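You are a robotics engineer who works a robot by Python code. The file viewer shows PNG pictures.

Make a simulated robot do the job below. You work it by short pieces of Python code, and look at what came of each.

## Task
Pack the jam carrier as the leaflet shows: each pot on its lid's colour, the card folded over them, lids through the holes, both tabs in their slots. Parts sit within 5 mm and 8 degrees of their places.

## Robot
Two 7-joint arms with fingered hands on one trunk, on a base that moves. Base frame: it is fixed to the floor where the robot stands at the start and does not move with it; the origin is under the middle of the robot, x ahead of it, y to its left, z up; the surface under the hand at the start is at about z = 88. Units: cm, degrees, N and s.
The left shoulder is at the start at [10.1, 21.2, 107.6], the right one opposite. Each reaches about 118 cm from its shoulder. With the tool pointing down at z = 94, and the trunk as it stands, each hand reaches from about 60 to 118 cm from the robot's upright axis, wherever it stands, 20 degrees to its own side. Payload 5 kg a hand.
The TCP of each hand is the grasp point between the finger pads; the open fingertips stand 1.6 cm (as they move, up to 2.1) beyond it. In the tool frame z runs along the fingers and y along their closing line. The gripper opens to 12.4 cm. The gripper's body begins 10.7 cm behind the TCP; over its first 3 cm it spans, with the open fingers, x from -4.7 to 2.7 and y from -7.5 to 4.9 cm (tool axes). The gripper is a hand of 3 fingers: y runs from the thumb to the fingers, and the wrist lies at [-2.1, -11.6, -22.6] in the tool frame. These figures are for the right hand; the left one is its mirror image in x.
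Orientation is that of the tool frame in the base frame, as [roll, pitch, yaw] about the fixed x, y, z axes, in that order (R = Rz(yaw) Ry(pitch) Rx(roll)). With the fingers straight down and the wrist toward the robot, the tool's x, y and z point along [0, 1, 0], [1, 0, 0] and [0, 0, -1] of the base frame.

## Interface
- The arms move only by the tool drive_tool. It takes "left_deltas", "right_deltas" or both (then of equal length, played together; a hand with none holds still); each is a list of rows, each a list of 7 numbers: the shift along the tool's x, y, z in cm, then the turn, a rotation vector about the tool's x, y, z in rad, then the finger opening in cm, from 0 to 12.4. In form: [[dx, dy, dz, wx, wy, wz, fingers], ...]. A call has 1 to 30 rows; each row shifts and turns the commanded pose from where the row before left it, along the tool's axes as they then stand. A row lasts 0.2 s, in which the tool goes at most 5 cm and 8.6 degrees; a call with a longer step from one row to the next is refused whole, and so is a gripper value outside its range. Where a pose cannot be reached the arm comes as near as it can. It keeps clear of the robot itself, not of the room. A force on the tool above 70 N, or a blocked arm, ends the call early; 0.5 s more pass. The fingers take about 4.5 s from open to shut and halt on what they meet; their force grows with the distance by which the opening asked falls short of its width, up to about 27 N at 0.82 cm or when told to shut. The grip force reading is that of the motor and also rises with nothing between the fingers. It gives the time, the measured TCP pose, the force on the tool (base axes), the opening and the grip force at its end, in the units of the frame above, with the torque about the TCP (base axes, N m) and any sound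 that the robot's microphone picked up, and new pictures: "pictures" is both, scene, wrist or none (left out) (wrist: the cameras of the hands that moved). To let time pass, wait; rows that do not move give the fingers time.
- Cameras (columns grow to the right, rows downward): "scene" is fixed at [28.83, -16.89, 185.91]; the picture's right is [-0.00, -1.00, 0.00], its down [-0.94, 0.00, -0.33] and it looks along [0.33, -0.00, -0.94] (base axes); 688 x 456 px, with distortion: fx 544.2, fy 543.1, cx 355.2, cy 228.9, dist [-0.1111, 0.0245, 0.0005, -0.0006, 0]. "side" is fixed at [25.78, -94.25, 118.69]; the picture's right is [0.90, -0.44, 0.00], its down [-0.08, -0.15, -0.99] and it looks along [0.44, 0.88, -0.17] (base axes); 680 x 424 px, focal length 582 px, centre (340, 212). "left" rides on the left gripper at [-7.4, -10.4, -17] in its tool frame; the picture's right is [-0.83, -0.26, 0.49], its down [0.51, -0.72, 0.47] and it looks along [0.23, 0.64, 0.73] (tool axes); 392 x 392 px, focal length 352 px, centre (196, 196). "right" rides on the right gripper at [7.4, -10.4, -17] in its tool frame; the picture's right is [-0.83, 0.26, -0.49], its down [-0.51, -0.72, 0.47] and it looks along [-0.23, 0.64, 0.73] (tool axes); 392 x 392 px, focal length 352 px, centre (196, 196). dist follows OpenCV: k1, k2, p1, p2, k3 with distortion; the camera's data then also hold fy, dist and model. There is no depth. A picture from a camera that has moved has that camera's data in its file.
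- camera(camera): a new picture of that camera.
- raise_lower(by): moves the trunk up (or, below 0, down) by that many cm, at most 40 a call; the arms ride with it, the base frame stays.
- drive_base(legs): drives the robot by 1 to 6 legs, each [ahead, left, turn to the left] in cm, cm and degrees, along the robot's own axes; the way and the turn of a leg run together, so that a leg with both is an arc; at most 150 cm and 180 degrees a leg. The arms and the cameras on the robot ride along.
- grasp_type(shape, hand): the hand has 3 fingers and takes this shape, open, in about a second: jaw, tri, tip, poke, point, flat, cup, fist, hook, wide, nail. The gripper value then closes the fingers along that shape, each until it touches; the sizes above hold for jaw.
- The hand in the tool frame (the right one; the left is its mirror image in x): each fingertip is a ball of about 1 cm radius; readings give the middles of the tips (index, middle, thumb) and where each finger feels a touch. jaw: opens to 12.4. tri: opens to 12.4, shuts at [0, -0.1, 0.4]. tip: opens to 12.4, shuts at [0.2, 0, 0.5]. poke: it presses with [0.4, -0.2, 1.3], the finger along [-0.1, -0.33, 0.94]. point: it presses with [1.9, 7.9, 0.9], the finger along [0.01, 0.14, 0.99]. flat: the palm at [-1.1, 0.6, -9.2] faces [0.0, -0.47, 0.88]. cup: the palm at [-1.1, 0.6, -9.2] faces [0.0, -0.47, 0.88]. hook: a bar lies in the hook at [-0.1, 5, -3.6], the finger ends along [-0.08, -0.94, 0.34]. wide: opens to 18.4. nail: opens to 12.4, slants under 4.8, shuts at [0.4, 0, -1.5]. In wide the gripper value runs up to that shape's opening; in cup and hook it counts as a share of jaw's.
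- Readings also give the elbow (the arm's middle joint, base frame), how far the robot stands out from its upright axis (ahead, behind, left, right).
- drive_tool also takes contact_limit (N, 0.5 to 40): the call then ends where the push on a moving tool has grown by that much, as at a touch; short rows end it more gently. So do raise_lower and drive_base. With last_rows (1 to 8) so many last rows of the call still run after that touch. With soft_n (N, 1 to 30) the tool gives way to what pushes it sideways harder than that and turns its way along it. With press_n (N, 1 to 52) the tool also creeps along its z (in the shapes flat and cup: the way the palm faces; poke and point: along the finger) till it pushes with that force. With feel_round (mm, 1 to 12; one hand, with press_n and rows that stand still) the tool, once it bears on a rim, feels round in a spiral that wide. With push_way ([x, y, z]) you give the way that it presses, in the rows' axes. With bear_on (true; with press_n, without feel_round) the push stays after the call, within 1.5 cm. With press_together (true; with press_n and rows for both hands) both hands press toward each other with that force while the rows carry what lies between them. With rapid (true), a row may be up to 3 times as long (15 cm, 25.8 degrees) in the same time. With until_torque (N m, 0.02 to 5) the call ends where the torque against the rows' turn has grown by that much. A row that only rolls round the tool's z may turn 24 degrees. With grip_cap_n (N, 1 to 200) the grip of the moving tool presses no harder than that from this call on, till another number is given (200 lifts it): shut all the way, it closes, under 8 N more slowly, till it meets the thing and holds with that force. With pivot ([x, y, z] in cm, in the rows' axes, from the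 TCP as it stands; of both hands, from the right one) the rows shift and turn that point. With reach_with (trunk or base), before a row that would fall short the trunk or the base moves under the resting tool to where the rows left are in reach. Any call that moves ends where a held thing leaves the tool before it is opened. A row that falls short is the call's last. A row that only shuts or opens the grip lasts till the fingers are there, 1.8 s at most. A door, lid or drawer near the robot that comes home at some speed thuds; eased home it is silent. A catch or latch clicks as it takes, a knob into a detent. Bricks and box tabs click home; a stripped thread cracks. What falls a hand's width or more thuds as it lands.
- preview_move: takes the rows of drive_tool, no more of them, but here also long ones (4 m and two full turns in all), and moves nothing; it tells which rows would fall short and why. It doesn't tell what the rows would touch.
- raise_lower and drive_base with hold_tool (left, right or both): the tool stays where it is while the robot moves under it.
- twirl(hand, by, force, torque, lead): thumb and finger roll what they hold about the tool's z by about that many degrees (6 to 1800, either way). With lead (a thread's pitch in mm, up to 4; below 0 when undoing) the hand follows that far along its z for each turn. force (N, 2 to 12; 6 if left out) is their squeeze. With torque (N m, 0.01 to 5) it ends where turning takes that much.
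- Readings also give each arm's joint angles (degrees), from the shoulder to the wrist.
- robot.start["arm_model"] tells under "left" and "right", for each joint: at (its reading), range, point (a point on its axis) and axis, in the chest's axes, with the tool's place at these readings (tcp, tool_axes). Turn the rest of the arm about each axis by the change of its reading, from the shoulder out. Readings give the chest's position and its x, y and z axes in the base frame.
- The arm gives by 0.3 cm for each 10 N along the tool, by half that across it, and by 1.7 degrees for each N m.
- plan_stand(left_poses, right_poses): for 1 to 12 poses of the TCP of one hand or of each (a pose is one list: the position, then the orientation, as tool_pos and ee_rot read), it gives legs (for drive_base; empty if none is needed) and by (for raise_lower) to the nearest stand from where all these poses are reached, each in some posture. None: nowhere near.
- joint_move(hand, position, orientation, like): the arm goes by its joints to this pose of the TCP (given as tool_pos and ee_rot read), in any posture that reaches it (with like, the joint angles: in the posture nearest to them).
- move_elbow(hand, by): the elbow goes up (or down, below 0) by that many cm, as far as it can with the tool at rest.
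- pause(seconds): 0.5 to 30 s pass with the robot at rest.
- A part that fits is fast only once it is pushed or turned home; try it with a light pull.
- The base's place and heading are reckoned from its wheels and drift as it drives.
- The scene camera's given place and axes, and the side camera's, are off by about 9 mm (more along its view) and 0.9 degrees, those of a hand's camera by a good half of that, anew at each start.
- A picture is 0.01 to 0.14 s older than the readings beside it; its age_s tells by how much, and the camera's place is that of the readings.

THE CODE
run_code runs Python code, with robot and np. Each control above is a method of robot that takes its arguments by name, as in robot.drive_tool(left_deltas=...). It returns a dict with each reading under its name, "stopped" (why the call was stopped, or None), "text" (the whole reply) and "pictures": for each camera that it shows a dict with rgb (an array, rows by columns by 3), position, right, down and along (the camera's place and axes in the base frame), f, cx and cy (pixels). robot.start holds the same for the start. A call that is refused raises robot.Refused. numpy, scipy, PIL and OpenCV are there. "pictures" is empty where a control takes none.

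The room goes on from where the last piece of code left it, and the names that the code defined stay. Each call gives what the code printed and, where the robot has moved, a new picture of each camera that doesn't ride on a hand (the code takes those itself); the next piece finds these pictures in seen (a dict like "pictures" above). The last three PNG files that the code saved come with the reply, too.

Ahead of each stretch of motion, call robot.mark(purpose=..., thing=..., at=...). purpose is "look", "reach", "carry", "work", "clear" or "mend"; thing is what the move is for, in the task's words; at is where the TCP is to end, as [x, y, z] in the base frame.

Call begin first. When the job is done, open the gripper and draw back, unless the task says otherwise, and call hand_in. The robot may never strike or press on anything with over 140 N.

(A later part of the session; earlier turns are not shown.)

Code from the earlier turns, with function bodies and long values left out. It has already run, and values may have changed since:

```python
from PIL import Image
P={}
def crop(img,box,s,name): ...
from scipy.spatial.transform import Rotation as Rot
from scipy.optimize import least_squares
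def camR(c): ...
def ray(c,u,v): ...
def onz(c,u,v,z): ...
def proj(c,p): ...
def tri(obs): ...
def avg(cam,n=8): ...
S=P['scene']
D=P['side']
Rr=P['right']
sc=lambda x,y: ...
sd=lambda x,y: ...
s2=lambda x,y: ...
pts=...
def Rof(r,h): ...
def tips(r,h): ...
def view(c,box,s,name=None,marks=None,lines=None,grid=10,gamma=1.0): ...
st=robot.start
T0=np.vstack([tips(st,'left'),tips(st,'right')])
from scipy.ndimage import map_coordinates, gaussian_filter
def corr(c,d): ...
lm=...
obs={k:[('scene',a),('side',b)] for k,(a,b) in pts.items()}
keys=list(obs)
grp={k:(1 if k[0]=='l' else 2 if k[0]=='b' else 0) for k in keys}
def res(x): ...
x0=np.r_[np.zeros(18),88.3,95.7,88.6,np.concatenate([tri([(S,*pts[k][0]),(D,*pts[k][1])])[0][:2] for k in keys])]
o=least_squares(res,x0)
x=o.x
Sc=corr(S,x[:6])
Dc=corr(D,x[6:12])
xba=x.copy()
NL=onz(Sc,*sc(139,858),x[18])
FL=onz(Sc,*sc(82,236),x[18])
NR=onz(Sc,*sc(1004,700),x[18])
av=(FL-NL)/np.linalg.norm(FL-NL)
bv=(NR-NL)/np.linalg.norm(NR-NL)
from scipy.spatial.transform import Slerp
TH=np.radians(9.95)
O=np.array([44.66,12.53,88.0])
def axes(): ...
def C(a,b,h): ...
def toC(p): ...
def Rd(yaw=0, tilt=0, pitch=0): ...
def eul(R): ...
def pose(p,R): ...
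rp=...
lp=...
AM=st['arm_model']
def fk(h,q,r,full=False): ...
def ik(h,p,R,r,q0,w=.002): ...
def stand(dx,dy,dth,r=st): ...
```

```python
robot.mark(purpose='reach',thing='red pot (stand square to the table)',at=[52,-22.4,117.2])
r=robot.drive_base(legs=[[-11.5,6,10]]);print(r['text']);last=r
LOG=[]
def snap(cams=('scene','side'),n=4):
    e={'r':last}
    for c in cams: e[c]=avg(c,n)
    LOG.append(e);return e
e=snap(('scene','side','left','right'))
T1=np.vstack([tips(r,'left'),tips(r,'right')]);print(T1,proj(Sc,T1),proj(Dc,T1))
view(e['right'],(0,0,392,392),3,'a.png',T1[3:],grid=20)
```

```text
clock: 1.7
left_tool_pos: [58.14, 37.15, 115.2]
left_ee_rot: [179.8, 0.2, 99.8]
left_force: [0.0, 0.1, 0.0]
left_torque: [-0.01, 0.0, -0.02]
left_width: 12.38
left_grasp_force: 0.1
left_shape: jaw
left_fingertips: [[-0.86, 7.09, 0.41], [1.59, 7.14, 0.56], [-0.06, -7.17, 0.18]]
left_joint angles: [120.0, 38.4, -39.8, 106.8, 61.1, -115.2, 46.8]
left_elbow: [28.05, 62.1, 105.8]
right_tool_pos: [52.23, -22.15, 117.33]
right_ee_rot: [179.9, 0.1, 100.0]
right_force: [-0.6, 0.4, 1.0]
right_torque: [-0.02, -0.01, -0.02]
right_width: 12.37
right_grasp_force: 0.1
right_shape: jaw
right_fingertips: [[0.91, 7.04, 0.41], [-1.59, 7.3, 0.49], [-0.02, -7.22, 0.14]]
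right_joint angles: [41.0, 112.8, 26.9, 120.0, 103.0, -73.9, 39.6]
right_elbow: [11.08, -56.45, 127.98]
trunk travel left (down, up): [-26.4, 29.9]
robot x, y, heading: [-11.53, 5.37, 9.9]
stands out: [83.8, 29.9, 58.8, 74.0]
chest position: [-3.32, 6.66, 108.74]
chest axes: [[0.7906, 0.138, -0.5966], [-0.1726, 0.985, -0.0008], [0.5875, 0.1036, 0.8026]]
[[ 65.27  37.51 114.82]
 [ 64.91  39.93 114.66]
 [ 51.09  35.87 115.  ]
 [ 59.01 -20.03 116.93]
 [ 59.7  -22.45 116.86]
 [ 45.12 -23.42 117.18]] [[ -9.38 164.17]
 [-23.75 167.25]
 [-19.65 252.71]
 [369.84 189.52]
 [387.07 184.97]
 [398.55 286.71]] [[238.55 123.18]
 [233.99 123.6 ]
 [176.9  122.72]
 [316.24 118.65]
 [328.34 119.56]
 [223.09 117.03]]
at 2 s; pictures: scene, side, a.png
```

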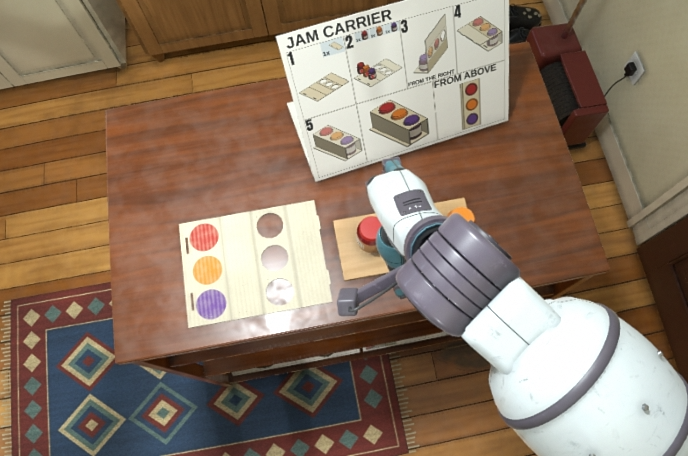

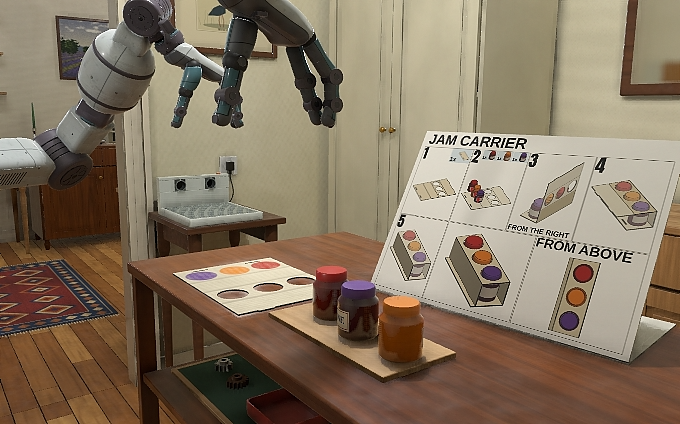

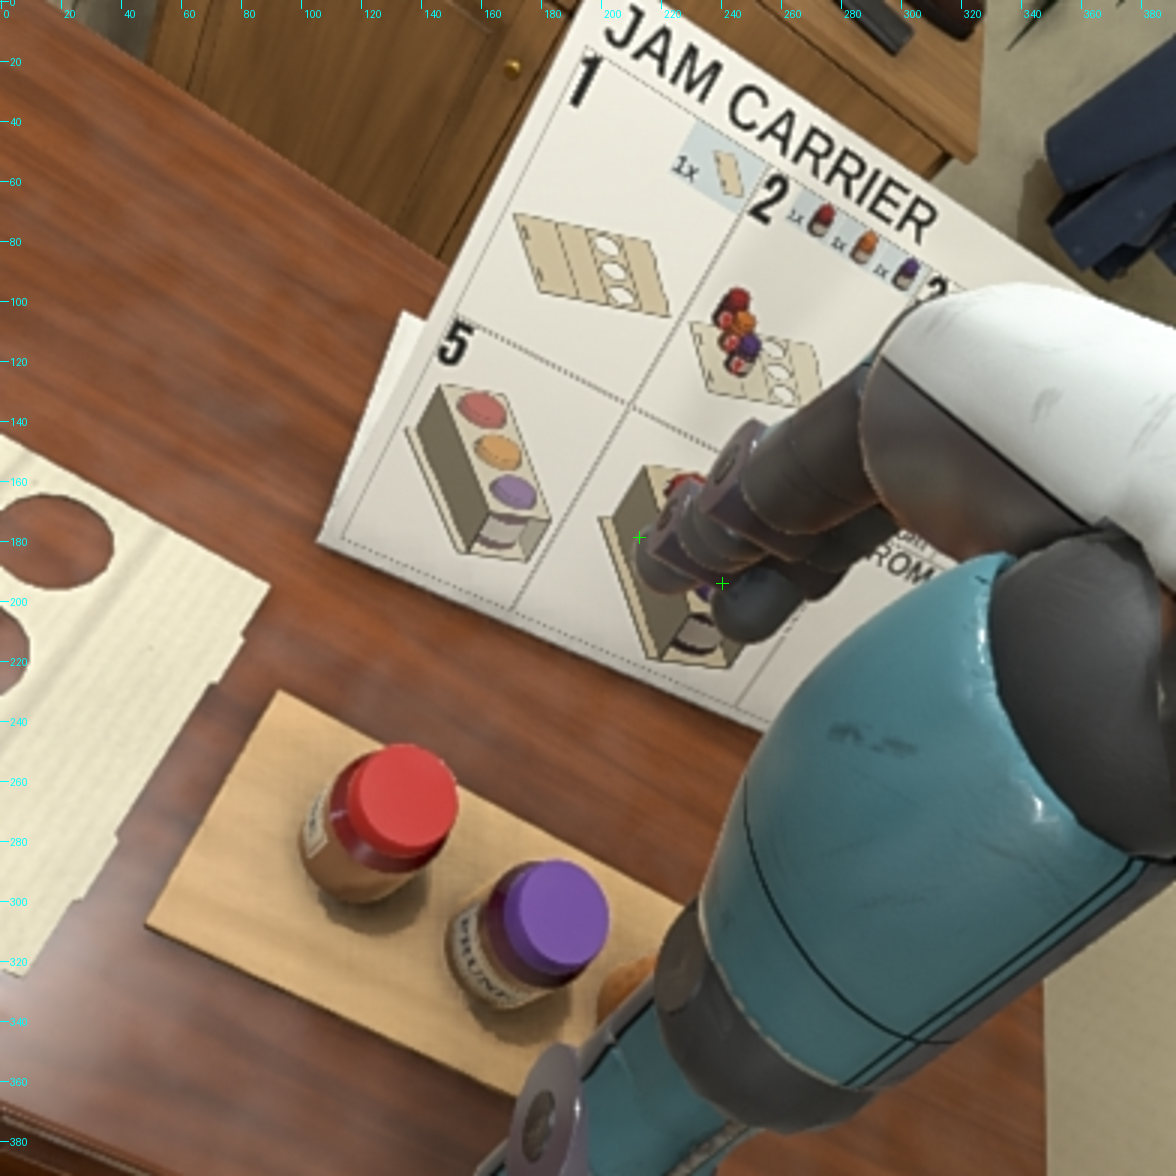

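```python
def cS(e): return corr(e['scene'],xba[:6])
def cD(e): return corr(e['side'],xba[6:12])
def ring(p,c,rad=1.0):
    v=np.array(p)-c['position'];v/=np.linalg.norm(v);u=np.cross(v,[0,0,1.]);u/=np.linalg.norm(u);w=np.cross(v,u)
    t=np.linspace(0,2*np.pi,25)[:,None];return p+rad*(np.cos(t)*u+np.sin(t)*w)
view(cD(e),(160,85,350,140),8,'a.png',T1,[ring(p,cD(e)) for p in T1],gamma=.6)
view(cS(e),(325,150,445,325),6,'b.png',T1[3:],[ring(p,cS(e)) for p in T1[3:]],gamma=.7)
im=np.hstack([view(e['right'],(190,140,290,240),7,None,T1[3:],[ring(p,e['right']) for p in T1[3:]],gamma=.7),view(e['left'],(110,140,210,240),7,None,T1[:3],[ring(p,e['left']) for p in T1[:3]],gamma=.7)]);Image.fromarray(im).save('c.png')
```

```text
at 2 s; pictures: a.png, b.png, c.png
```

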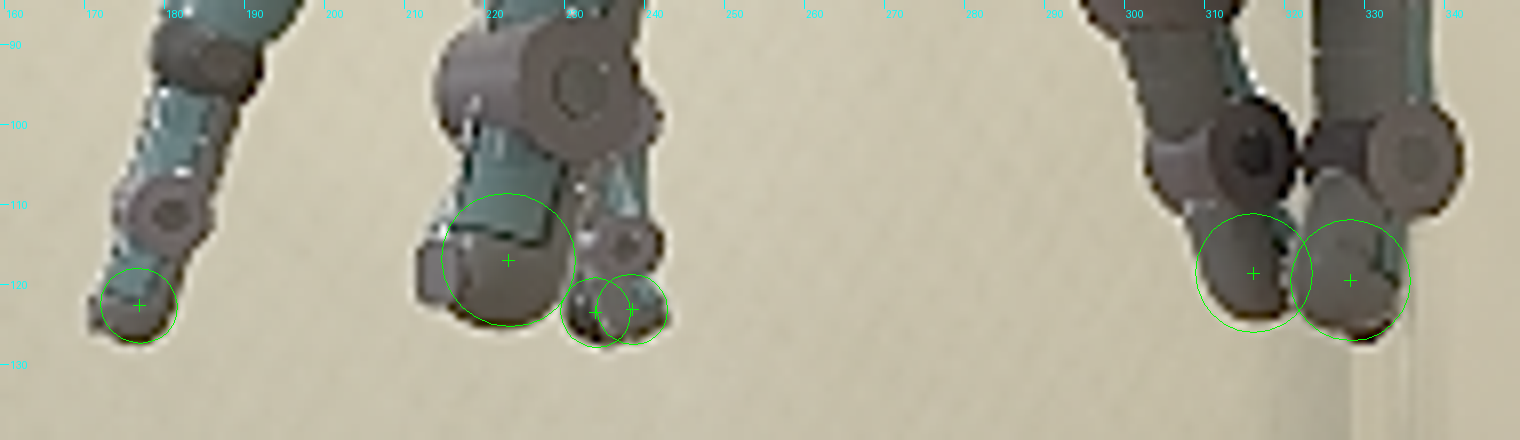

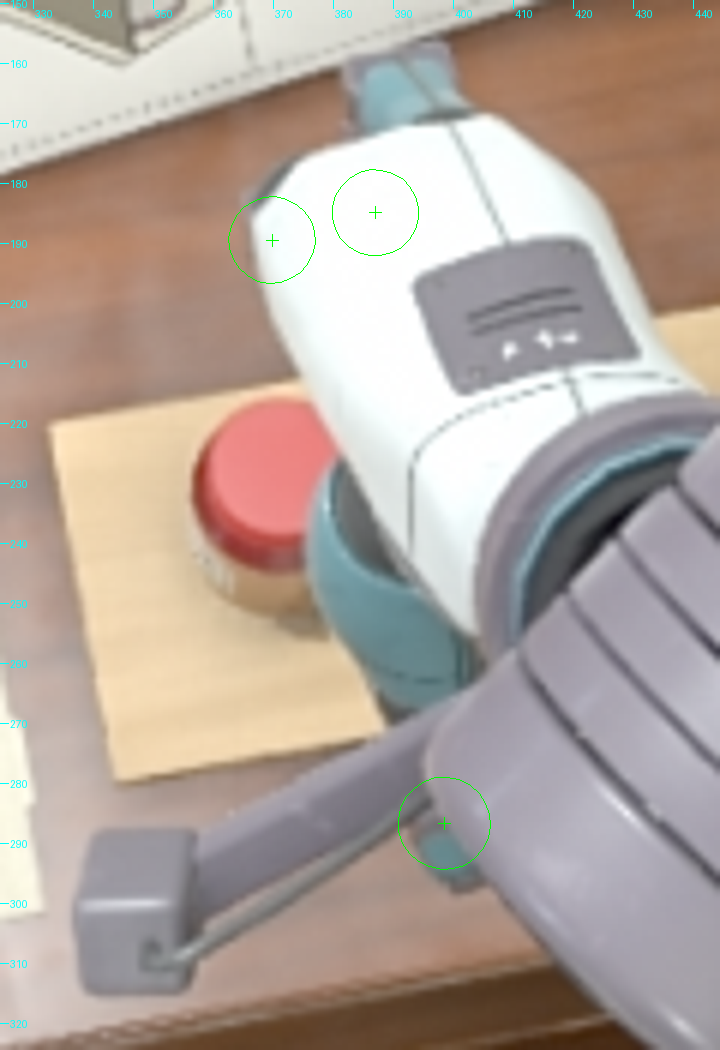

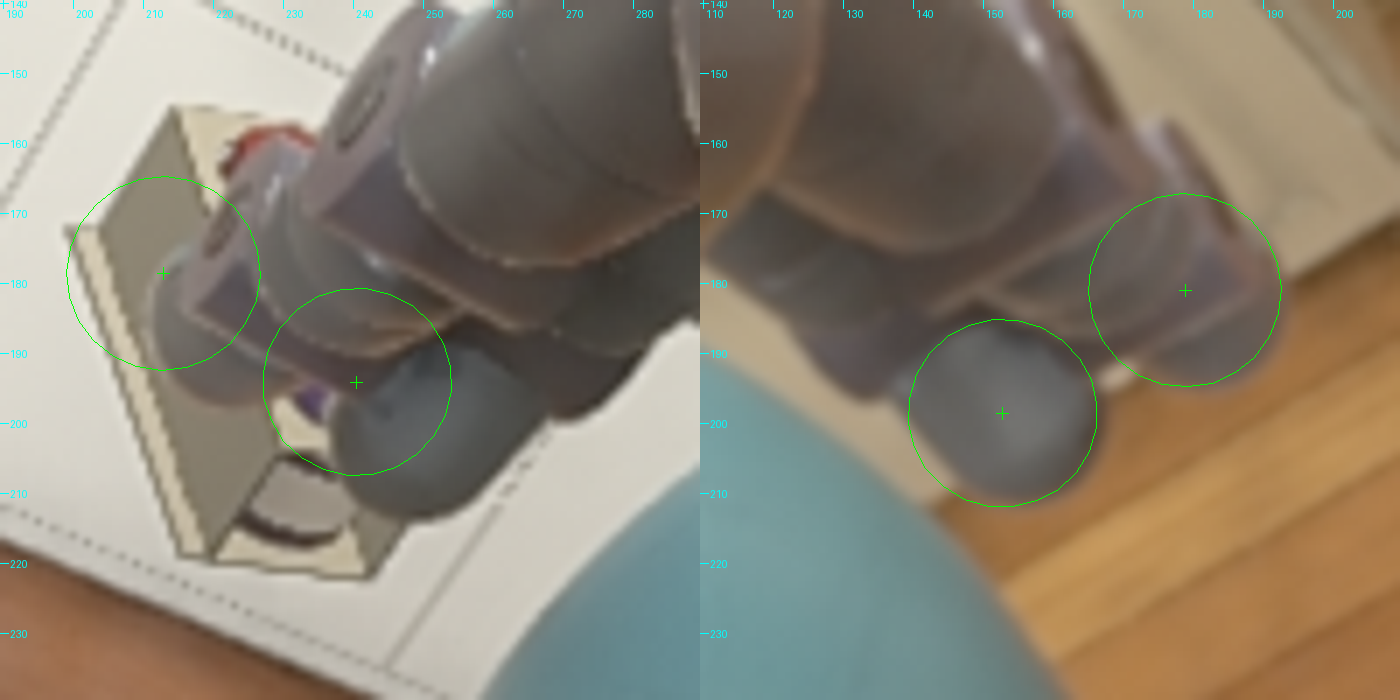

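```python
def fitcirc(c,cen,rad,w=.4,it=3,ang=None,fixr=False,ret=False):
    img=gaussian_filter(np.asarray(c['rgb'],float),(.6,.6,0));cen=np.array(cen,float)
    for k in range(it):
        t=np.linspace(0,2*np.pi,72,endpoint=False) if ang is None else np.radians(np.linspace(*ang,50))
        s=np.linspace(-w,w,41);Q=[];W=[]
        for a in t:
            d=np.array([np.cos(a),np.sin(a),0]);p=cen+(rad+s)[:,None]*d;uv=proj(c,p)
            if uv.min()<1 or uv[:,0].max()>img.shape[1]-2 or uv[:,1].max()>img.shape[0]-2: continue
            v=np.stack([map_coordinates(img[...,i],[uv[:,1],uv[:,0]],order=1) for i in range(3)],1)
            g=np.linalg.norm(np.gradient(gaussian_filter(v,(2.5,0),mode='nearest'),axis=0),axis=1);i=g.argmax()
            if 2<i<38: Q.append(p[i,:2]);W.append(g[i])
        Q=np.array(Q)
        o=least_squares(lambda x:np.r_[np.linalg.norm(Q-x[:2],axis=1)-(rad if fixr else x[2]),1e-3*(x[2]-rad)],[cen[0],cen[1],rad],loss='cauchy',f_scale=.04)
        cen[:2]=o.x[:2];rad=o.x[2];w=max(w*.7,.25)
    return cen,rad,int((abs(o.fun)<.06).sum())
# observations: (camname, cam, frame, key or 3D point, uv, sigma)
OB=[]
for n,i,uv in lm: OB.append((n,P[n],0,T0[i],uv,1.0))
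for k in keys:
    for n,uv in obs[k]: OB.append((n,P[n],0,k,uv,.4 if n!='right' else .7))
OB+=[('scene',S,0,'FR',sc(894,90),.4),('scene',S,0,'bFL',s2(78,246),.4)]
er=e['right']
for k,uv in dict(FR=(89.8,194.8),bFL=(92.2,229.2),bNL=(48.2,307.2),lr=(135.5,264.2),lp=(185.5,303.5),h1=(16.8,179.8)).items(): OB.append(('right',er,1,k,uv,.7))
OB+=[('right',er,1,T1[3],(223.5,185.3),1.2),('right',er,1,T1[4],(249.7,201.3),1.2),('left',e['left'],1,T1[0],(180.5,181.5),1.2),('left',e['left'],1,T1[1],(154,199),1.2),
('side',D,1,T1[2],(176.8,122.7),.6),('side',D,1,T1[5],(222.8,116.9),.6),('side',D,1,T1[3],(316.2,117.5),.8),('side',D,1,T1[4],(328.4,119.7),.8),('scene',S,1,T1[5],(401,288.5),1.5)]
CN=['scene','side','right','left']
XB={n:np.zeros(6) for n in CN};PT={}
def group(k): return 1 if k in('lr','lp','lo') else 2 if k[0]=='b' else 3 if k[0]=='P' else 0
def BA(verbose=True,extra=None):
    global ZS,OFF
    ks=sorted({o[3] for o in OB if isinstance(o[3],str)})
    for k in ks:
        if k not in PT:
            o=[o for o in OB if isinstance(o[3],str) and o[3]==k][0];PT[k]=onz(corr(o[1],XB[o[0]]),*o[4],[88.3,95.6,88.7,95.3][group(k)])
    def res(x):
        r=list(x[:12]/np.tile([.5,.5,.8,.5,.5,.5],2))+list(x[12:24]/.33)+list(x[24:27]/[.3,.3,.3])
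        Rz=Rot.from_euler('z',x[26],degrees=True).as_matrix();t=np.array([x[24],x[25],0]);cache={}
        for n,c,fr,k,uv,sg in OB:
            i=CN.index(n)
            if id(c) not in cache:
                cc=corr(c,x[6*i:6*i+6])
                if fr==0 and i>=2:
                    cc['position']=Rz@cc['position']+t
                    for a in('right','down','along'):cc[a]=Rz@cc[a]
                cache[id(c)]=cc
            if isinstance(k,str): j=ks.index(k);p=np.array([x[31+2*j],x[32+2*j],x[27+group(k)]])
            else: p=Rz@k+t if fr==0 else k
            r+=list((proj(cache[id(c)],p)[0]-uv)/sg)
        r.append(((x[30]-x[27])-(x[28]-x[29]))/.1)
        if extra: r+=extra(x,ks)
        return np.array(r)
    x0=np.r_[np.concatenate([XB[n] for n in CN]),0,0,0,88.3,95.6,88.7,95.2,np.concatenate([PT[k][:2] for k in ks])]
    o=least_squares(res,x0,loss='soft_l1',f_scale=1.5);x=o.x
    for i,n in enumerate(CN):XB[n]=x[6*i:6*i+6]
    ZS=x[27:31];OFF=x[24:27]
    for j,k in enumerate(ks):PT[k]=np.r_[x[31+2*j:33+2*j],ZS[group(k)]]
    sd_=np.sqrt(np.diag(np.linalg.inv(o.jac.T@o.jac)))
    if verbose:
        print('cost',o.cost,len(o.fun),'\n',x[:24].reshape(4,6),OFF,ZS,sd_[27:33]);print({k:PT[k][:2].round(2).tolist() for k in ks})
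        rr=o.fun[27:27+2*len(OB)].reshape(-1,2)
        for ob,q in zip(OB,rr):
            if abs(q).max()>2.2:print('  big',ob[0],ob[2],ob[3],q)
BA()
def cc(e,n): return corr(e[n],XB[n])
Sc=corr(S,XB['scene']);Dc=corr(D,XB['side'])
for k in['lr','lp','lo']: print(k,fitcirc(Sc,PT[k],2.15,.25))
for k in['lr','lp']: print(k,fitcirc(cc(e,'right'),PT[k],2.15,.25))
for k in['red','or','pu']: print(k,fitcirc(Sc,PT[k],2.8))
for k in['h1','h2','h3']: print(k,fitcirc(Sc,PT[k],2.56))
```

```text
cost 20.643296885278833 150 
 [[ 0.59 -0.45  0.1   0.15 -0.1  -0.46]
 [ 0.03  0.27  0.96  0.2  -0.11  0.55]
 [-0.64 -0.48 -0.24  0.    0.07  0.22]
 [-0.09 -0.03  0.01 -0.01  0.04  0.01]] [0.06 0.08 0.09] [88.3  95.57 88.67 95.2 ] [0.11 0.09 0.12 0.14 0.12 0.15]
{'FL': [64.85, 16.32], 'FR': [69.52, -9.84], 'NL': [44.78, 12.76], 'NR': [49.42, -13.41], 'bFL': [65.02, -13.53], 'bFR': [69.57, -38.92], 'bNL': [53.35, -15.64], 'bNR': [57.8, -41.07], 'h1': [64.37, -1.47], 'h2': [57.85, -2.54], 'h3': [51.39, -3.78], 'lo': [62.72, -36.76], 'lp': [61.15, -28.68], 'lr': [61.16, -20.62], 'or': [55.62, 9.93], 'pu': [49.16, 8.79], 'red': [62.11, 11.09]}
  big right 0 lo [ 2.23 -0.02]
lr (array([ 61.16, -20.69,  95.57]), np.float64(2.1637025529463974), 53)
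lp (array([ 61.16, -28.79,  95.57]), np.float64(2.1376988105258214), 55)
lo (array([ 62.71, -36.84,  95.57]), np.float64(2.1213041984310133), 62)
lr (array([ 61.25, -20.7 ,  95.57]), np.float64(2.1567380224883856), 55)
lp (array([ 61.28, -28.82,  95.57]), np.float64(2.113225357901728), 61)
red (array([62.13, 11.11, 88.3 ]), np.float64(2.7662209842399843), 64)
or (array([55.63,  9.96, 88.3 ]), np.float64(2.776692958874793), 69)
pu (array([49.16,  8.81, 88.3 ]), np.float64(2.776683557898053), 68)
h1 (array([64.37, -1.44, 88.3 ]), np.float64(2.5492443371943483), 68)
h2 (array([57.89, -2.57, 88.3 ]), np.float64(2.5630063679279593), 66)
h3 (array([51.32, -3.87, 88.3 ]), np.float64(2.4946390675019994), 31)
at 2 s; pictures: none, as the robot has not moved
```

```python
from scipy.ndimage import gaussian_filter1d
O=np.array([44.78,12.79,88.05]);TH=np.radians(10.05)
def cur(h): return np.array(last[h+'_tool_pos'],float),Rof(last,h)
GW={'left':12.4,'right':12.4}
def path(h,wps,v=3.5,wv=7.0,n=None,sm=.06,start=None):
    p0,R0=cur(h) if start is None else start
    ps=[p0]+[np.array(w[0],float) for w in wps];Rs=[R0]
    for w in wps: Rs.append(Rs[-1] if w[1] is None else w[1])
    d=[max(np.linalg.norm(ps[i+1]-ps[i])/v,np.degrees(Rot.from_matrix(Rs[i].T@Rs[i+1]).magnitude())/wv,1e-3) for i in range(len(wps))]
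    s=np.r_[0,np.cumsum(d)];L=s[-1];s/=L
    if n is None: n=int(min(30,max(2,np.ceil(L*1.25+1))))
    u=np.linspace(0,1,401);Pd=np.stack([np.interp(u,s,[p[i] for p in ps]) for i in range(3)],1)
    if sm:
        E=np.vstack([2*Pd[0]-Pd[:0:-1],Pd,2*Pd[-1]-Pd[-2::-1]]);Pd=gaussian_filter1d(E,sm*400,axis=0)[400:801]
    t=(np.arange(n)+.5)/n;vel=np.minimum(1,np.minimum(t,1-t)/.22+.15);uu=np.clip(np.cumsum(vel)/vel.sum(),0,1)
    sl=Slerp(s,Rot.from_matrix(np.array(Rs)))
    return [(np.array([np.interp(x,u,Pd[:,i]) for i in range(3)]),sl(min(x,s[-1])).as_matrix()) for x in uu]
def rows(h,poses,g=None,start=None):
    p,R=cur(h) if start is None else start;out=[]
    for i,(p2,R2) in enumerate(poses):
        gi=GW[h] if g is None else (g[min(i,len(g)-1)] if hasattr(g,'__len__') else g)
        out.append([float(x) for x in list(R.T@(p2-p))+list(Rot.from_matrix(R.T@R2).as_rotvec())+[gi]]);p,R=p2,R2
    return out
STD=set(st.keys())
def show(r,hs):
    print('t',r['clock'],'stopped:',r['stopped'],{k:v for k,v in r.items() if k not in STD})
    for h in hs: print(' ',h,r[h+'_tool_pos'],'card',toC(r[h+'_tool_pos']),r[h+'_ee_rot'],'F',r[h+'_force'],'T',r[h+'_torque'],'w',r[h+'_width'],r[h+'_grasp_force'],r[h+'_fingertips'],r[h+'_joint angles'])
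def drive(**kw):
    global last
    kw.setdefault('pictures','none');r=robot.drive_tool(**kw);last={**last,**r};hs=[h for h in('left','right') if h+'_deltas' in kw]
    for h in hs: GW[h]=kw[h+'_deltas'][-1][6]
    show(r,hs);return r
def go(h,wps,g=None,v=3.5,wv=7,n=None,sm=.06,**kw):
    return drive(**{h+'_deltas':rows(h,path(h,wps,v,wv,n,sm),g)},**kw)
def grip(h,g,n=1,**kw): return drive(**{h+'_deltas':[[0,0,0,0,0,0,g]]*n},**kw)
POT={'red':np.array([61.22,-20.69,95.57]),'pu':np.array([61.22,-28.8,95.57]),'or':np.array([62.77,-36.84,95.57])}
Rp=Rd(25);tp=POT['red']+Rp@[.25,0,0]
rw=rows('right',path('right',[(tp+[0,0,8],Rp),(tp+[0,0,3.5],Rp)]),7.0)
print(robot.preview_move(right_deltas=rw)['text'])
robot.mark(purpose='reach',thing='red pot',at=[float(v) for v in tp])
r=drive(right_deltas=rw);print(r['text'])
e=snap(('scene','side','right'));T=tips(last,'right')
c=cc(e,'right');view(c,(0,0,392,392),2.5,'a.png',list(T)+[POT['red']],[ring(p,c) for p in T],grid=20)
c=cc(e,'side');view(c,(270,200,400,330),7,'b.png',list(T)+[POT['red']],[ring(p,c) for p in T],gamma=.7)
```

```text
every row is in reach
right fingertips at the last pose, as now bent (base frame): [[66.5, -15.8, 98.5], [68.0, -17.8, 98.4], [55.3, -24.7, 98.7]]
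t 4.2 stopped: None {"right joints allow a turn about the tool's z of": [170.0, -180.0]}
  right [61.21, -20.82, 98.75] card [10.31 35.96 10.7 ] [-179.7, -0.1, 125.2] F [0.0, -0.5, 0.2] T [0.01, 0.02, 0.05] w 6.95 0.1 [[0.8, 4.43, 0.56], [-1.51, 4.41, 0.43], [-0.04, -4.5, 0.35]] [17.3, 109.2, 25.7, 115.7, 103.0, -50.3, 9.6]
clock: 4.2
left_tool_pos: [58.23, 37.12, 115.05]
left_ee_rot: [179.9, 0.1, 99.8]
left_force: [0.0, 0.9, 0.6]
left_torque: [-0.04, 0.01, 0.02]
left_width: 12.38
left_grasp_force: 0.1
left_shape: jaw
left_fingertips: [[-0.86, 7.09, 0.41], [1.59, 7.14, 0.56], [-0.06, -7.17, 0.18]]
left_joint angles: [120.0, 38.4, -39.8, 106.8, 61.1, -115.2, 46.8]
left_elbow: [28.09, 61.95, 105.9]
right_tool_pos: [61.21, -20.82, 98.75]
right_ee_rot: [-179.7, -0.1, 125.2]
right_force: [0.0, -0.5, 0.2]
right_torque: [0.01, 0.02, 0.05]
right_width: 6.95
right_grasp_force: 0.1
right_shape: jaw
right_fingertips: [[0.8, 4.43, 0.56], [-1.51, 4.41, 0.43], [-0.04, -4.5, 0.35]]
right_joint angles: [17.3, 109.2, 25.7, 115.7, 103.0, -50.3, 9.6]
right_elbow: [18.44, -56.83, 122.86]
right joints allow a turn about the tool's z of: [170.0, -180.0]
trunk travel left (down, up): [-26.4, 29.9]
robot x, y, heading: [-11.55, 5.38, 9.9]
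stands out: [84.0, 29.9, 58.7, 75.0]
chest position: [-3.36, 6.53, 108.7]
chest axes: [[0.7899, 0.1383, -0.5974], [-0.1725, 0.985, 0.0], [0.5885, 0.1031, 0.8019]]
at 4 s; pictures: scene, side, a.png, b.png
```

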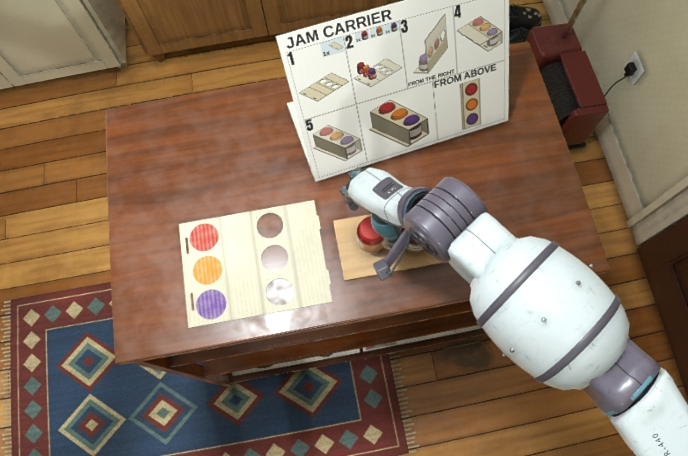

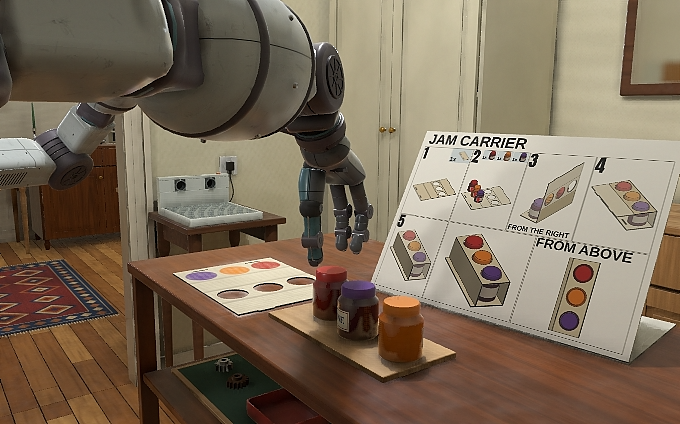

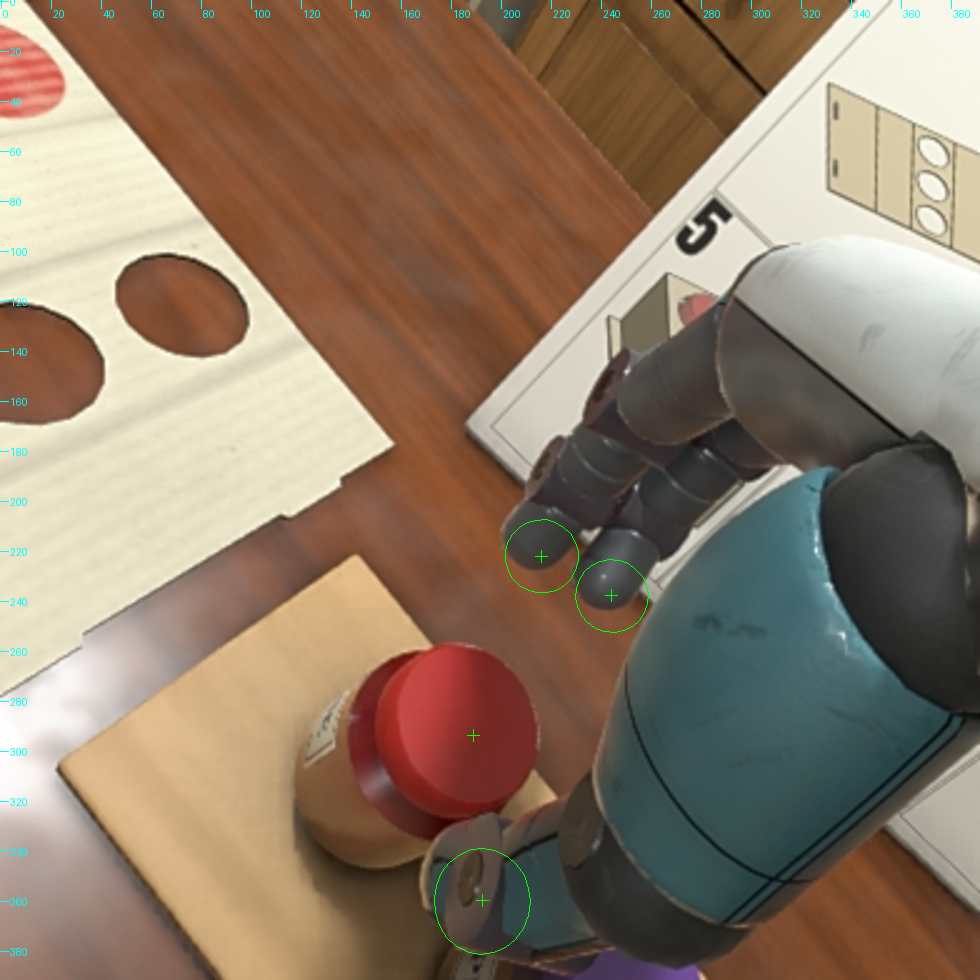

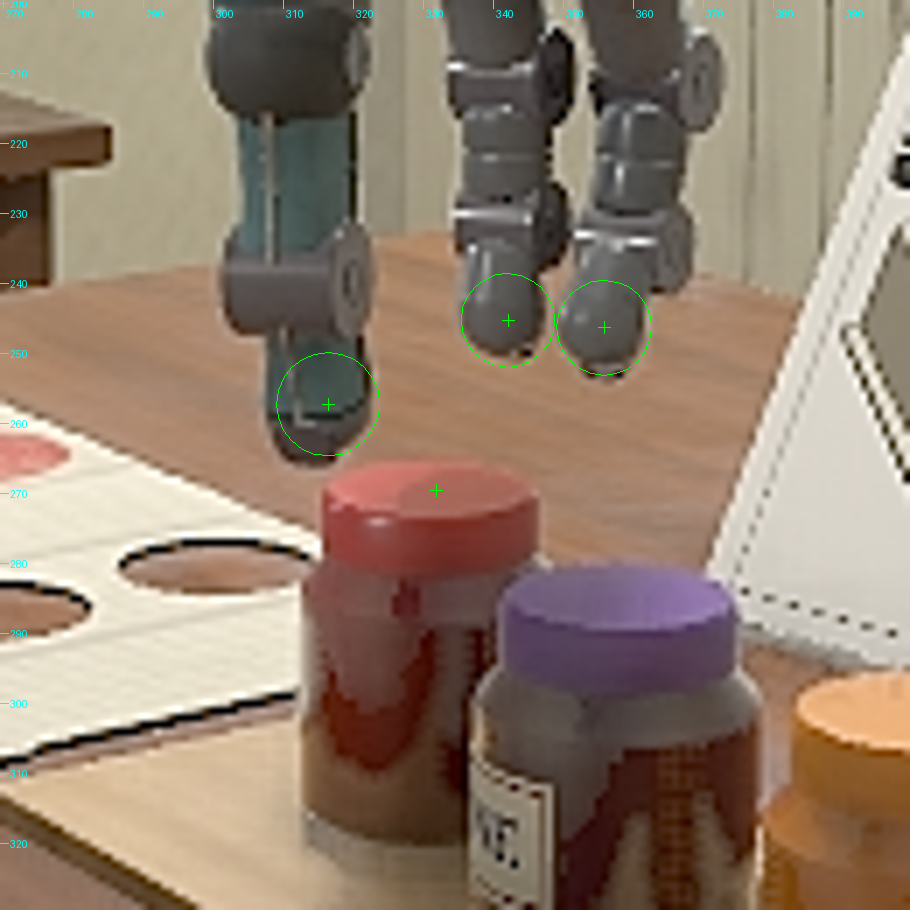

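```python
for ee in [dict(r=st,right=Rr)]+LOG:
    R=Rof(ee['r'],'right');c=ee['right'];print(R.T@(c['position']-np.array(ee['r']['right_tool_pos'])),(camR(c)@R).round(4).tolist())
c=cc(e,'right')
def addcirc(e,n,k,rad,w=.4,sg=.7,**kw):
    c=cc(e,n);f=fitcirc(c,PT[k],rad,w,**kw);print(k,f,f[0]-PT[k]);OB.append((n,e[n],1,k,tuple(proj(c,f[0])[0]),sg))
# replace hand-picked lid centres by the fitted ones
OB=[o for o in OB if not(isinstance(o[3],str) and o[3] in('lr','lp','lo') and o[0] in('scene','right'))]
for k in('lr','lp','lo'): addcirc({'scene':S},'scene',k,2.15,.25,.3)
for k in('lr','lp'): addcirc(LOG[0],'right',k,2.15,.25)
addcirc(e,'right','lr',2.15,.4,1.);addcirc(e,'right','h1',2.55,.5,1.)
for k,uv in dict(FR=(395,444),bFL=(357,554),bNL=(58,767)).items(): OB.append(('right',e['right'],1,k,(uv[0]/2.5-.5,uv[1]/2.5-.5),1.))
OB+=[('right',e['right'],1,T[0],(213.7,213.7),2.5),('right',e['right'],1,T[1],(243.5,228.7),2.5),('side',D,1,T[0],(341.3,244),1),('side',D,1,T[1],(355.7,246.3),1),('side',D,1,T[2],(314.6,258),1)]
BA()
c=cc(e,'right');view(c,(110,170,290,392),4.5,'a.png',list(T)+[PT['lr']],[ring(p,c) for p in T],grid=20,gamma=.7)
view(c,(0,90,200,310),5,'b.png',grid=20)
```

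```text
[  7.55 -10.39 -17.01] [[-0.8314, 0.2601, -0.4911], [-0.5055, -0.721, 0.474], [-0.2307, 0.6424, 0.7308]]
[  7.21 -10.5  -16.99] [[-0.8307, 0.2595, -0.4925], [-0.5056, -0.7218, 0.4724], [-0.2329, 0.6414, 0.7309]]
[  7.54 -10.13 -17.06] [[-0.8298, 0.2617, -0.4929], [-0.5081, -0.7195, 0.4735], [-0.2306, 0.6434, 0.7299]]
lr (array([ 61.16, -20.69,  95.57]), np.float64(2.1637025529463974), 53) [-0.   -0.07  0.  ]
lp (array([ 61.16, -28.79,  95.57]), np.float64(2.1376988105258214), 55) [ 0.01 -0.12  0.  ]
lo (array([ 62.71, -36.84,  95.57]), np.float64(2.1213041984310133), 62) [-0.01 -0.08  0.  ]
lr (array([ 61.25, -20.7 ,  95.57]), np.float64(2.1567380224883856), 55) [ 0.09 -0.07  0.  ]
lp (array([ 61.28, -28.82,  95.57]), np.float64(2.113225357901728), 61) [ 0.13 -0.14  0.  ]
lr (array([ 61.37, -20.34,  95.57]), np.float64(2.111883587931843), 53) [0.21 0.28 0.  ]
h1 (array([64.47, -1.2 , 88.3 ]), np.float64(2.5201718709941057), 73) [0.1  0.28 0.  ]
cost 30.076683220608977 166 
 [[ 0.8  -0.34  0.13  0.06  0.1  -0.39]
 [ 0.13  0.25  1.09  0.19 -0.05  0.58]
 [-0.59 -0.06 -0.3  -0.53  0.22 -0.06]
 [-0.09 -0.03  0.01 -0.01  0.04  0.01]] [0.07 0.13 0.15] [88.3  95.6  88.65 95.25] [0.09 0.08 0.1  0.13 0.12 0.15]
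{'FL': [64.89, 16.51], 'FR': [69.6, -9.63], 'NL': [44.81, 12.89], 'NR': [49.48, -13.28], 'bFL': [65.11, -13.34], 'bFR': [69.7, -38.72], 'bNL': [53.41, -15.52], 'bNR': [57.92, -40.88], 'h1': [64.43, -1.27], 'h2': [57.91, -2.39], 'h3': [51.45, -3.64], 'lo': [62.79, -36.68], 'lp': [61.21, -28.66], 'lr': [61.2, -20.54], 'or': [55.66, 10.08], 'pu': [49.2, 8.93], 'red': [62.16, 11.27]}
  big right 1 [ 59.7  -22.45 116.86] [-0.42 -2.63]
  big right 1 [ 65.68 -19.51  98.29] [0.42 2.51]
at 4 s; pictures: a.png, b.png
```

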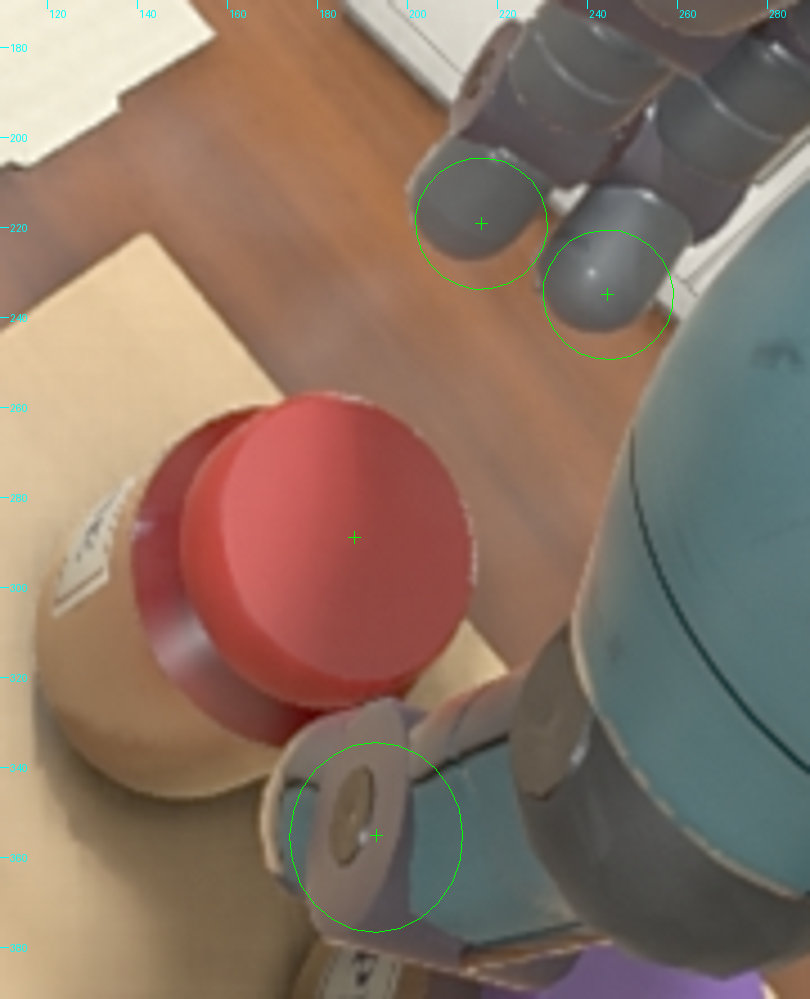

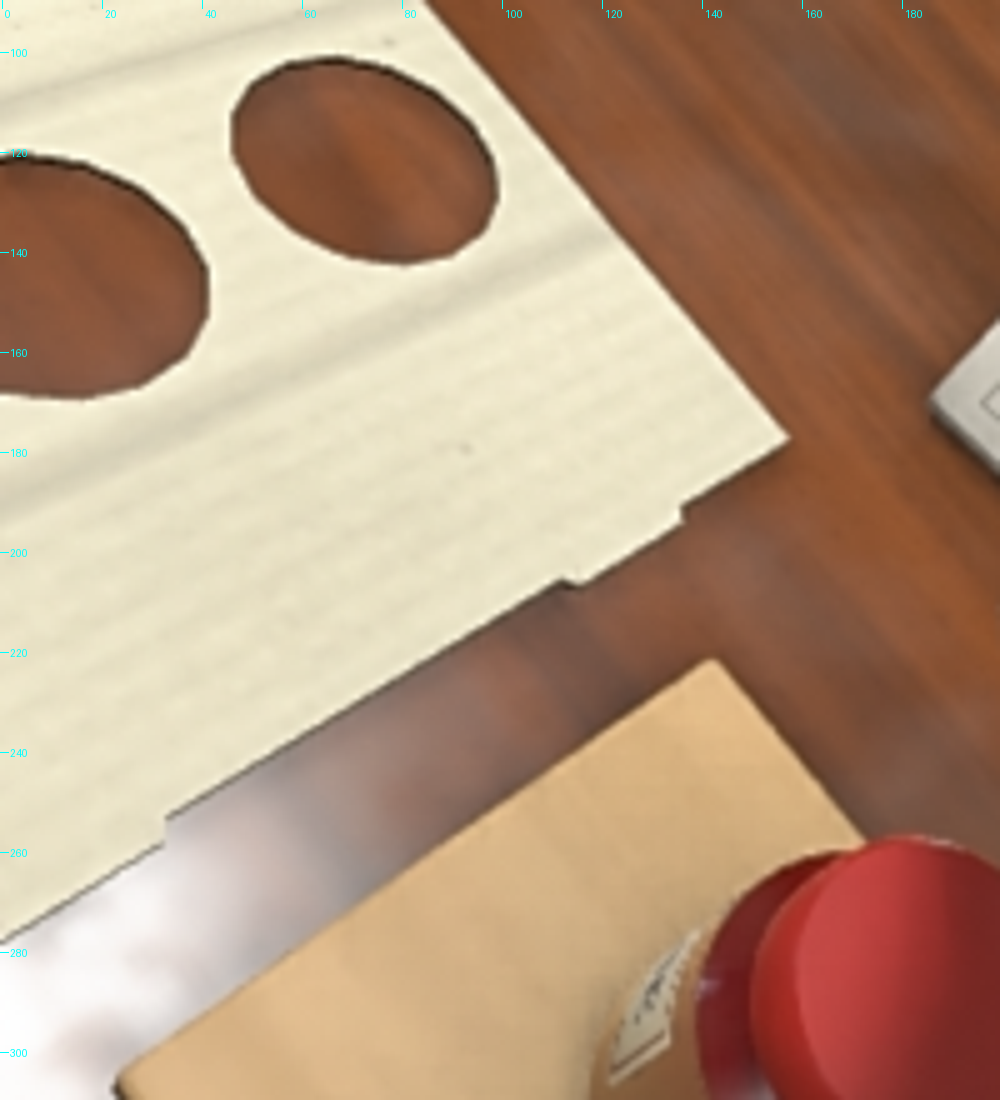

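```python
CH={'chest position':np.array([-3.34,6.6,108.76]),'chest axes':(Rot.from_euler('z',9.93,degrees=True).as_matrix()@np.array(st['chest axes']).T).T}
CT={'right':np.array([7.42,-10.41,-16.97]),'left':np.array([-7.42,-10.41,-16.97])}
def orth(M): U,_,V=np.linalg.svd(M);return U@V
CR={'right':orth(np.array([[-.8307,.2612,-.4916],[-.5064,-.7212,.4727],[-.2311,.6416,.7314]]))}
CR['left']=CR['right']*np.array([[1,-1,-1],[-1,1,1],[-1,1,1]])
def fromcam(c,h): R=orth(camR(c)).T@CR[h];return c['position']-R@CT[h],R
def integ(p,R,rw):
    for x in rw: p=p+R@np.array(x[:3]);R=R@Rot.from_rotvec(x[3:6]).as_matrix()
    return p,R
for ee in LOG:
    r_=ee['r'];print('read',r_['right_tool_pos'],r_['right_ee_rot'])
    p,R=fk('right',r_['right_joint angles'],CH);print('fk  ',p,np.array(eul(R)))
    p,R=fromcam(ee['right'],'right');print('cam ',p,np.array(eul(R)))
p,R=fk('right',AM['right']['at'],CH);print('cmd0',p,np.array(eul(R)));p,R=integ(p,R,rw);print('cmd1',p,np.array(eul(R)), 'wanted',tp+[0,0,3.5])
for i in range(3):
    c=robot.camera(camera='right')['pictures']['right'];print(c['position'],c['right'].tolist())
c=robot.camera(camera='left')['pictures']['left'];print(c['position'],c['right'].tolist(),LOG[0]['left']['position'],LOG[0]['left']['right'].tolist())
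pv=robot.preview_move(right_deltas=[[0,0,0,0,0,0,7]]);print(pv, tips(last,'right'))
```

```text
read [52.23, -22.15, 117.33] [179.9, 0.1, 100.0]
fk   [ 52.28 -22.25 117.26] [179.91   0.01  99.95]
cam  [ 52.17 -22.41 117.36] [179.88   0.15  99.9 ]
read [61.21, -20.82, 98.75] [-179.7, -0.1, 125.2]
fk   [ 61.2  -20.69  98.81] [-179.84   -0.21  125.14]
cam  [ 61.41 -20.53  98.87] [-179.81   -0.05  125.3 ]
cmd0 [ 52.29 -22.29 117.21] [179.98   0.    99.94]
cmd1 [ 61.1  -20.61  98.94] [-179.97   -0.12  124.99] wanted [ 61.08 -20.49  99.07]
[ 48.68 -20.47 115.88] [0.6948, -0.5264, 0.4901]
[ 48.68 -20.47 115.88] [0.6948, -0.5264, 0.4901]
[ 48.68 -20.47 115.88] [0.6948, -0.5264, 0.4901]
[ 49.3   28.17 132.05] [-0.1154, -0.8623, -0.4931] [ 49.18  28.23 132.3 ] [-0.1138, -0.8633, -0.4917]
{'stopped': None, 'text': 'every row is in reach\nright fingertips at the last pose, as now bent (base frame): [[64.3, -17.4, 98.4], [65.6, -19.3, 98.4], [57.5, -23.2, 98.5]]', 'every row is in reach': '', 'right fingertips at the last pose, as now bent (base frame)': [[64.3, -17.4, 98.4], [65.6, -19.3, 98.4], [57.5, -23.2, 98.5]], 'pictures': {}} [[ 64.37 -17.61  98.17]
 [ 65.68 -19.51  98.29]
 [ 57.55 -23.45  98.42]]
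at 4 s; pictures: scene, side
```

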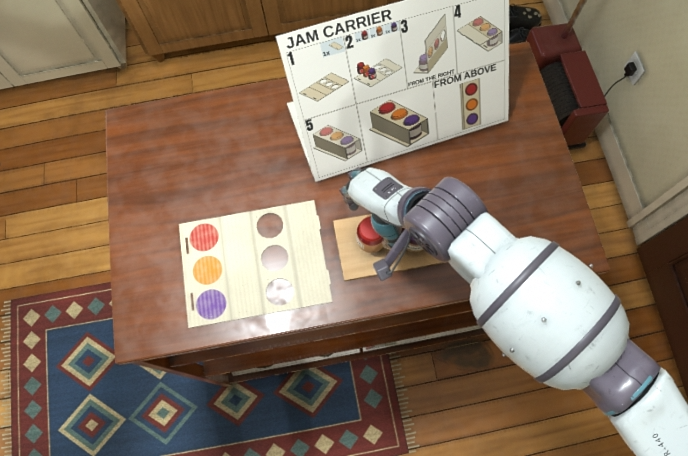

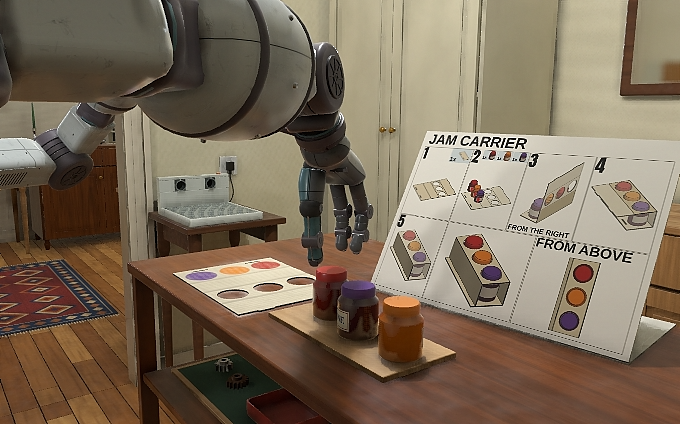

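```python
FT=' fingertips at the last pose, as now bent (base frame)'
def cmdpose(h):
    tl=np.array(last[h+'_fingertips']);A=[];B=[]
    for d in [(0,0,0),(60.03,0,0),(-60.07,0,0),(0,60.02,0),(0,-60.06,0),(0,0,60.04),(0,0,-60.01)]:
        pv=robot.preview_move(**{h+'_deltas':[[*d,0,0,0,GW[h]]]})
        if h+FT in pv: A+=list(tl+d);B+=pv[h+FT]
    A=np.array(A);B=np.array(B);R=orth((B-B.mean(0)).T@(A-A.mean(0)));p=B.mean(0)-R@A.mean(0)
    return p,R,np.abs(A@R.T+p-B).max()
import time
t0=time.time();p,R,er_=cmdpose('right');print(p,eul(R),er_,time.time()-t0)
CMD={'right':integ(*fk('right',AM['right']['at'],CH),rw),'left':fk('left',AM['left']['at'],CH)}
def est(r,h):
    p1,R1=fk(h,r[h+'_joint angles'],CH);p2,R2=np.array(r[h+'_tool_pos']),Rof(r,h)
    if np.linalg.norm(p1-p2)>.55: print('fk/reading differ',p1-p2);return p2,R2
    return .65*p1+.35*p2,orth(.6*R1+.4*R2)
def tips(r,h): p,R=est(r,h);return p+np.array(r[h+'_fingertips'])@R.T
def fixcam(c,r,h):
    p,R=est(r,h);p2,R2=fromcam(c,h);p=.8*p+.2*p2;R=orth(.75*R+.25*R2)
    c['position']=p+R@CT[h];c['right'],c['down'],c['along']=CR[h]@R.T;c['tool']=(p,R)
for ee in LOG:
    for h in('left','right'):
        if h in ee: fixcam(ee[h],ee['r'],h)
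def snap(cams=('scene','side'),n=3):
    e={'r':dict(last)}
    for c in cams:
        e[c]=avg(c,n)
        if c in('left','right'): fixcam(e[c],last,c)
    LOG.append(e);return e
def ctips(e,h): p,R=e[h]['tool'];return p+np.array(e['r'][h+'_fingertips'])@R.T
for i,o in enumerate(OB):
    if o[2]==1 and not isinstance(o[3],str):
        al=np.vstack([ctips(ee,h) for ee in LOG for h in('left','right') if h in ee]);j=np.linalg.norm(al-o[3],axis=1).argmin()
        OB[i]=(o[0],o[1],1,al[j],o[4],2.5 if o[0] in('left','right') else o[5])
BA()
def cur(h): return CMD[h][0].copy(),orth(CMD[h][1])
def drive(**kw):
    global last
    kw.setdefault('pictures','none');r=robot.drive_tool(**kw);last=r;hs=[h for h in('left','right') if h+'_deltas' in kw]
    for h in hs:
        GW[h]=kw[h+'_deltas'][-1][6];CMD[h]=integ(*CMD[h],kw[h+'_deltas'])
        if r['stopped'] or any(k in kw for k in('press_n','soft_n','contact_limit')): CMD[h]=(est(r,h)[0],CMD[h][1] if not r['stopped'] or not np.abs(np.array(kw[h+'_deltas'])[:,3:6]).max()>.004 else est(r,h)[1])
        sync(h)
    show(r,hs);return r
def sync(h):
    pv=robot.preview_move(**{h+'_deltas':[[0,0,0,0,0,0,GW[h]]]});p,R=CMD[h]
    d=(np.array(pv[h+FT])-(p+np.array(last[h+'_fingertips'])@R.T)).mean(0)
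    if np.abs(d).max()>.06: print('  resync',h,d);CMD[h]=(p+d,R)
def show(r,hs):
    print('t',r['clock'],'stopped:',r['stopped'],{k:v for k,v in r.items() if k not in STD and 'allow' not in k})
    for h in hs: p,R=est(r,h);print(' ',h,p,'card',toC(p),'lag',p-CMD[h][0],np.array(eul(R)).round(1),'F',r[h+'_force'],'T',r[h+'_torque'],'w',r[h+'_width'],r[h+'_grasp_force'],r[h+'_fingertips'],r[h+'_joint angles'])
def mark(pu,th,at): robot.mark(purpose=pu,thing=th,at=[round(float(v),1) for v in at])
tp=PT['lr']+Rp@[.25,0,0]+[0,0,-.35]
mark('reach','red pot',tp)
go('right',[(tp,Rp)],g=6.2,v=1.5)
r=grip('right',0,grip_cap_n=12)
e=snap(('scene','side','right'));T=ctips(e,'right')
c=cc(e,'right');view(c,(100,150,340,392),4,'a.png',list(T)+[PT['lr']],[ring(p,c) for p in T],grid=20,gamma=.7)
c=cc(e,'side');view(c,(280,230,390,330),7,'b.png',list(T)+[PT['lr']],[ring(p,c) for p in T],gamma=.7)
```

```text
[ 61.14 -20.59  98.92] [np.float64(-179.9797611261811), np.float64(-0.12229125714944193), np.float64(125.00616002229202)] 0.12656176165876332 3.6932871341705322
cost 16.267852471999365 166 
 [[ 0.38 -0.46 -0.05  0.12 -0.25 -0.44]
 [ 0.14  0.3   0.87  0.18 -0.1   0.6 ]
 [-0.51 -0.34 -0.27  0.06 -0.01 -0.06]
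 [-0.26 -0.02 -0.02 -0.01  0.1   0.  ]] [0.14 0.11 0.13] [88.28 95.59 88.67 95.2 ] [0.09 0.08 0.1  0.13 0.12 0.14]
{'FL': [64.92, 16.3], 'FR': [69.61, -9.88], 'NL': [44.83, 12.75], 'NR': [49.48, -13.44], 'bFL': [65.09, -13.57], 'bFR': [69.64, -39.01], 'bNL': [53.4, -15.69], 'bNR': [57.86, -41.16], 'h1': [64.46, -1.49], 'h2': [57.92, -2.56], 'h3': [51.45, -3.8], 'lo': [62.77, -36.9], 'lp': [61.21, -28.84], 'lr': [61.21, -20.72], 'or': [55.69, 9.91], 'pu': [49.22, 8.78], 'red': [62.18, 11.08]}
  resync right [ 0.1  -0.02 -0.05]
t 5.6 stopped: None {}
  right [ 61.14 -20.53  95.19] card [10.29 35.66  7.14] lag [-0.02  0.01 -0.01] [179.9   0.  125.1] F [0.5, 0.4, -0.2] T [-0.02, -0.01, -0.03] w 6.26 0.0 [[0.83, 4.16, 0.5], [-1.48, 4.09, 0.47], [0.05, -4.25, 0.42]] [15.4, 108.3, 23.9, 117.3, 99.0, -47.0, 11.4]
t 7.3 stopped: None {'left_mean force': [-0.1, 0.11, -0.01], 'right_mean force': [0.1, 0.12, 0.36], 'right_touch': [[0.52, 2.08, 0.52], [-0.97, 2.29, 1.35], [-0.07, -2.3, 0.42]]}
  right [ 61.12 -20.53  95.22] card [10.28 35.66  7.17] lag [-0.04  0.01  0.03] [179.9   0.1 125.2] F [-0.4, -0.3, 0.8] T [0.02, -0.04, 0.02] w 3.73 8.7 [[0.76, 2.79, 0.54], [-1.55, 2.69, 0.52], [0.07, -3.12, 0.35]] [15.4, 108.3, 23.9, 117.4, 98.9, -47.0, 11.4]
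at 7 s; pictures: scene, side, a.png, b.png
```

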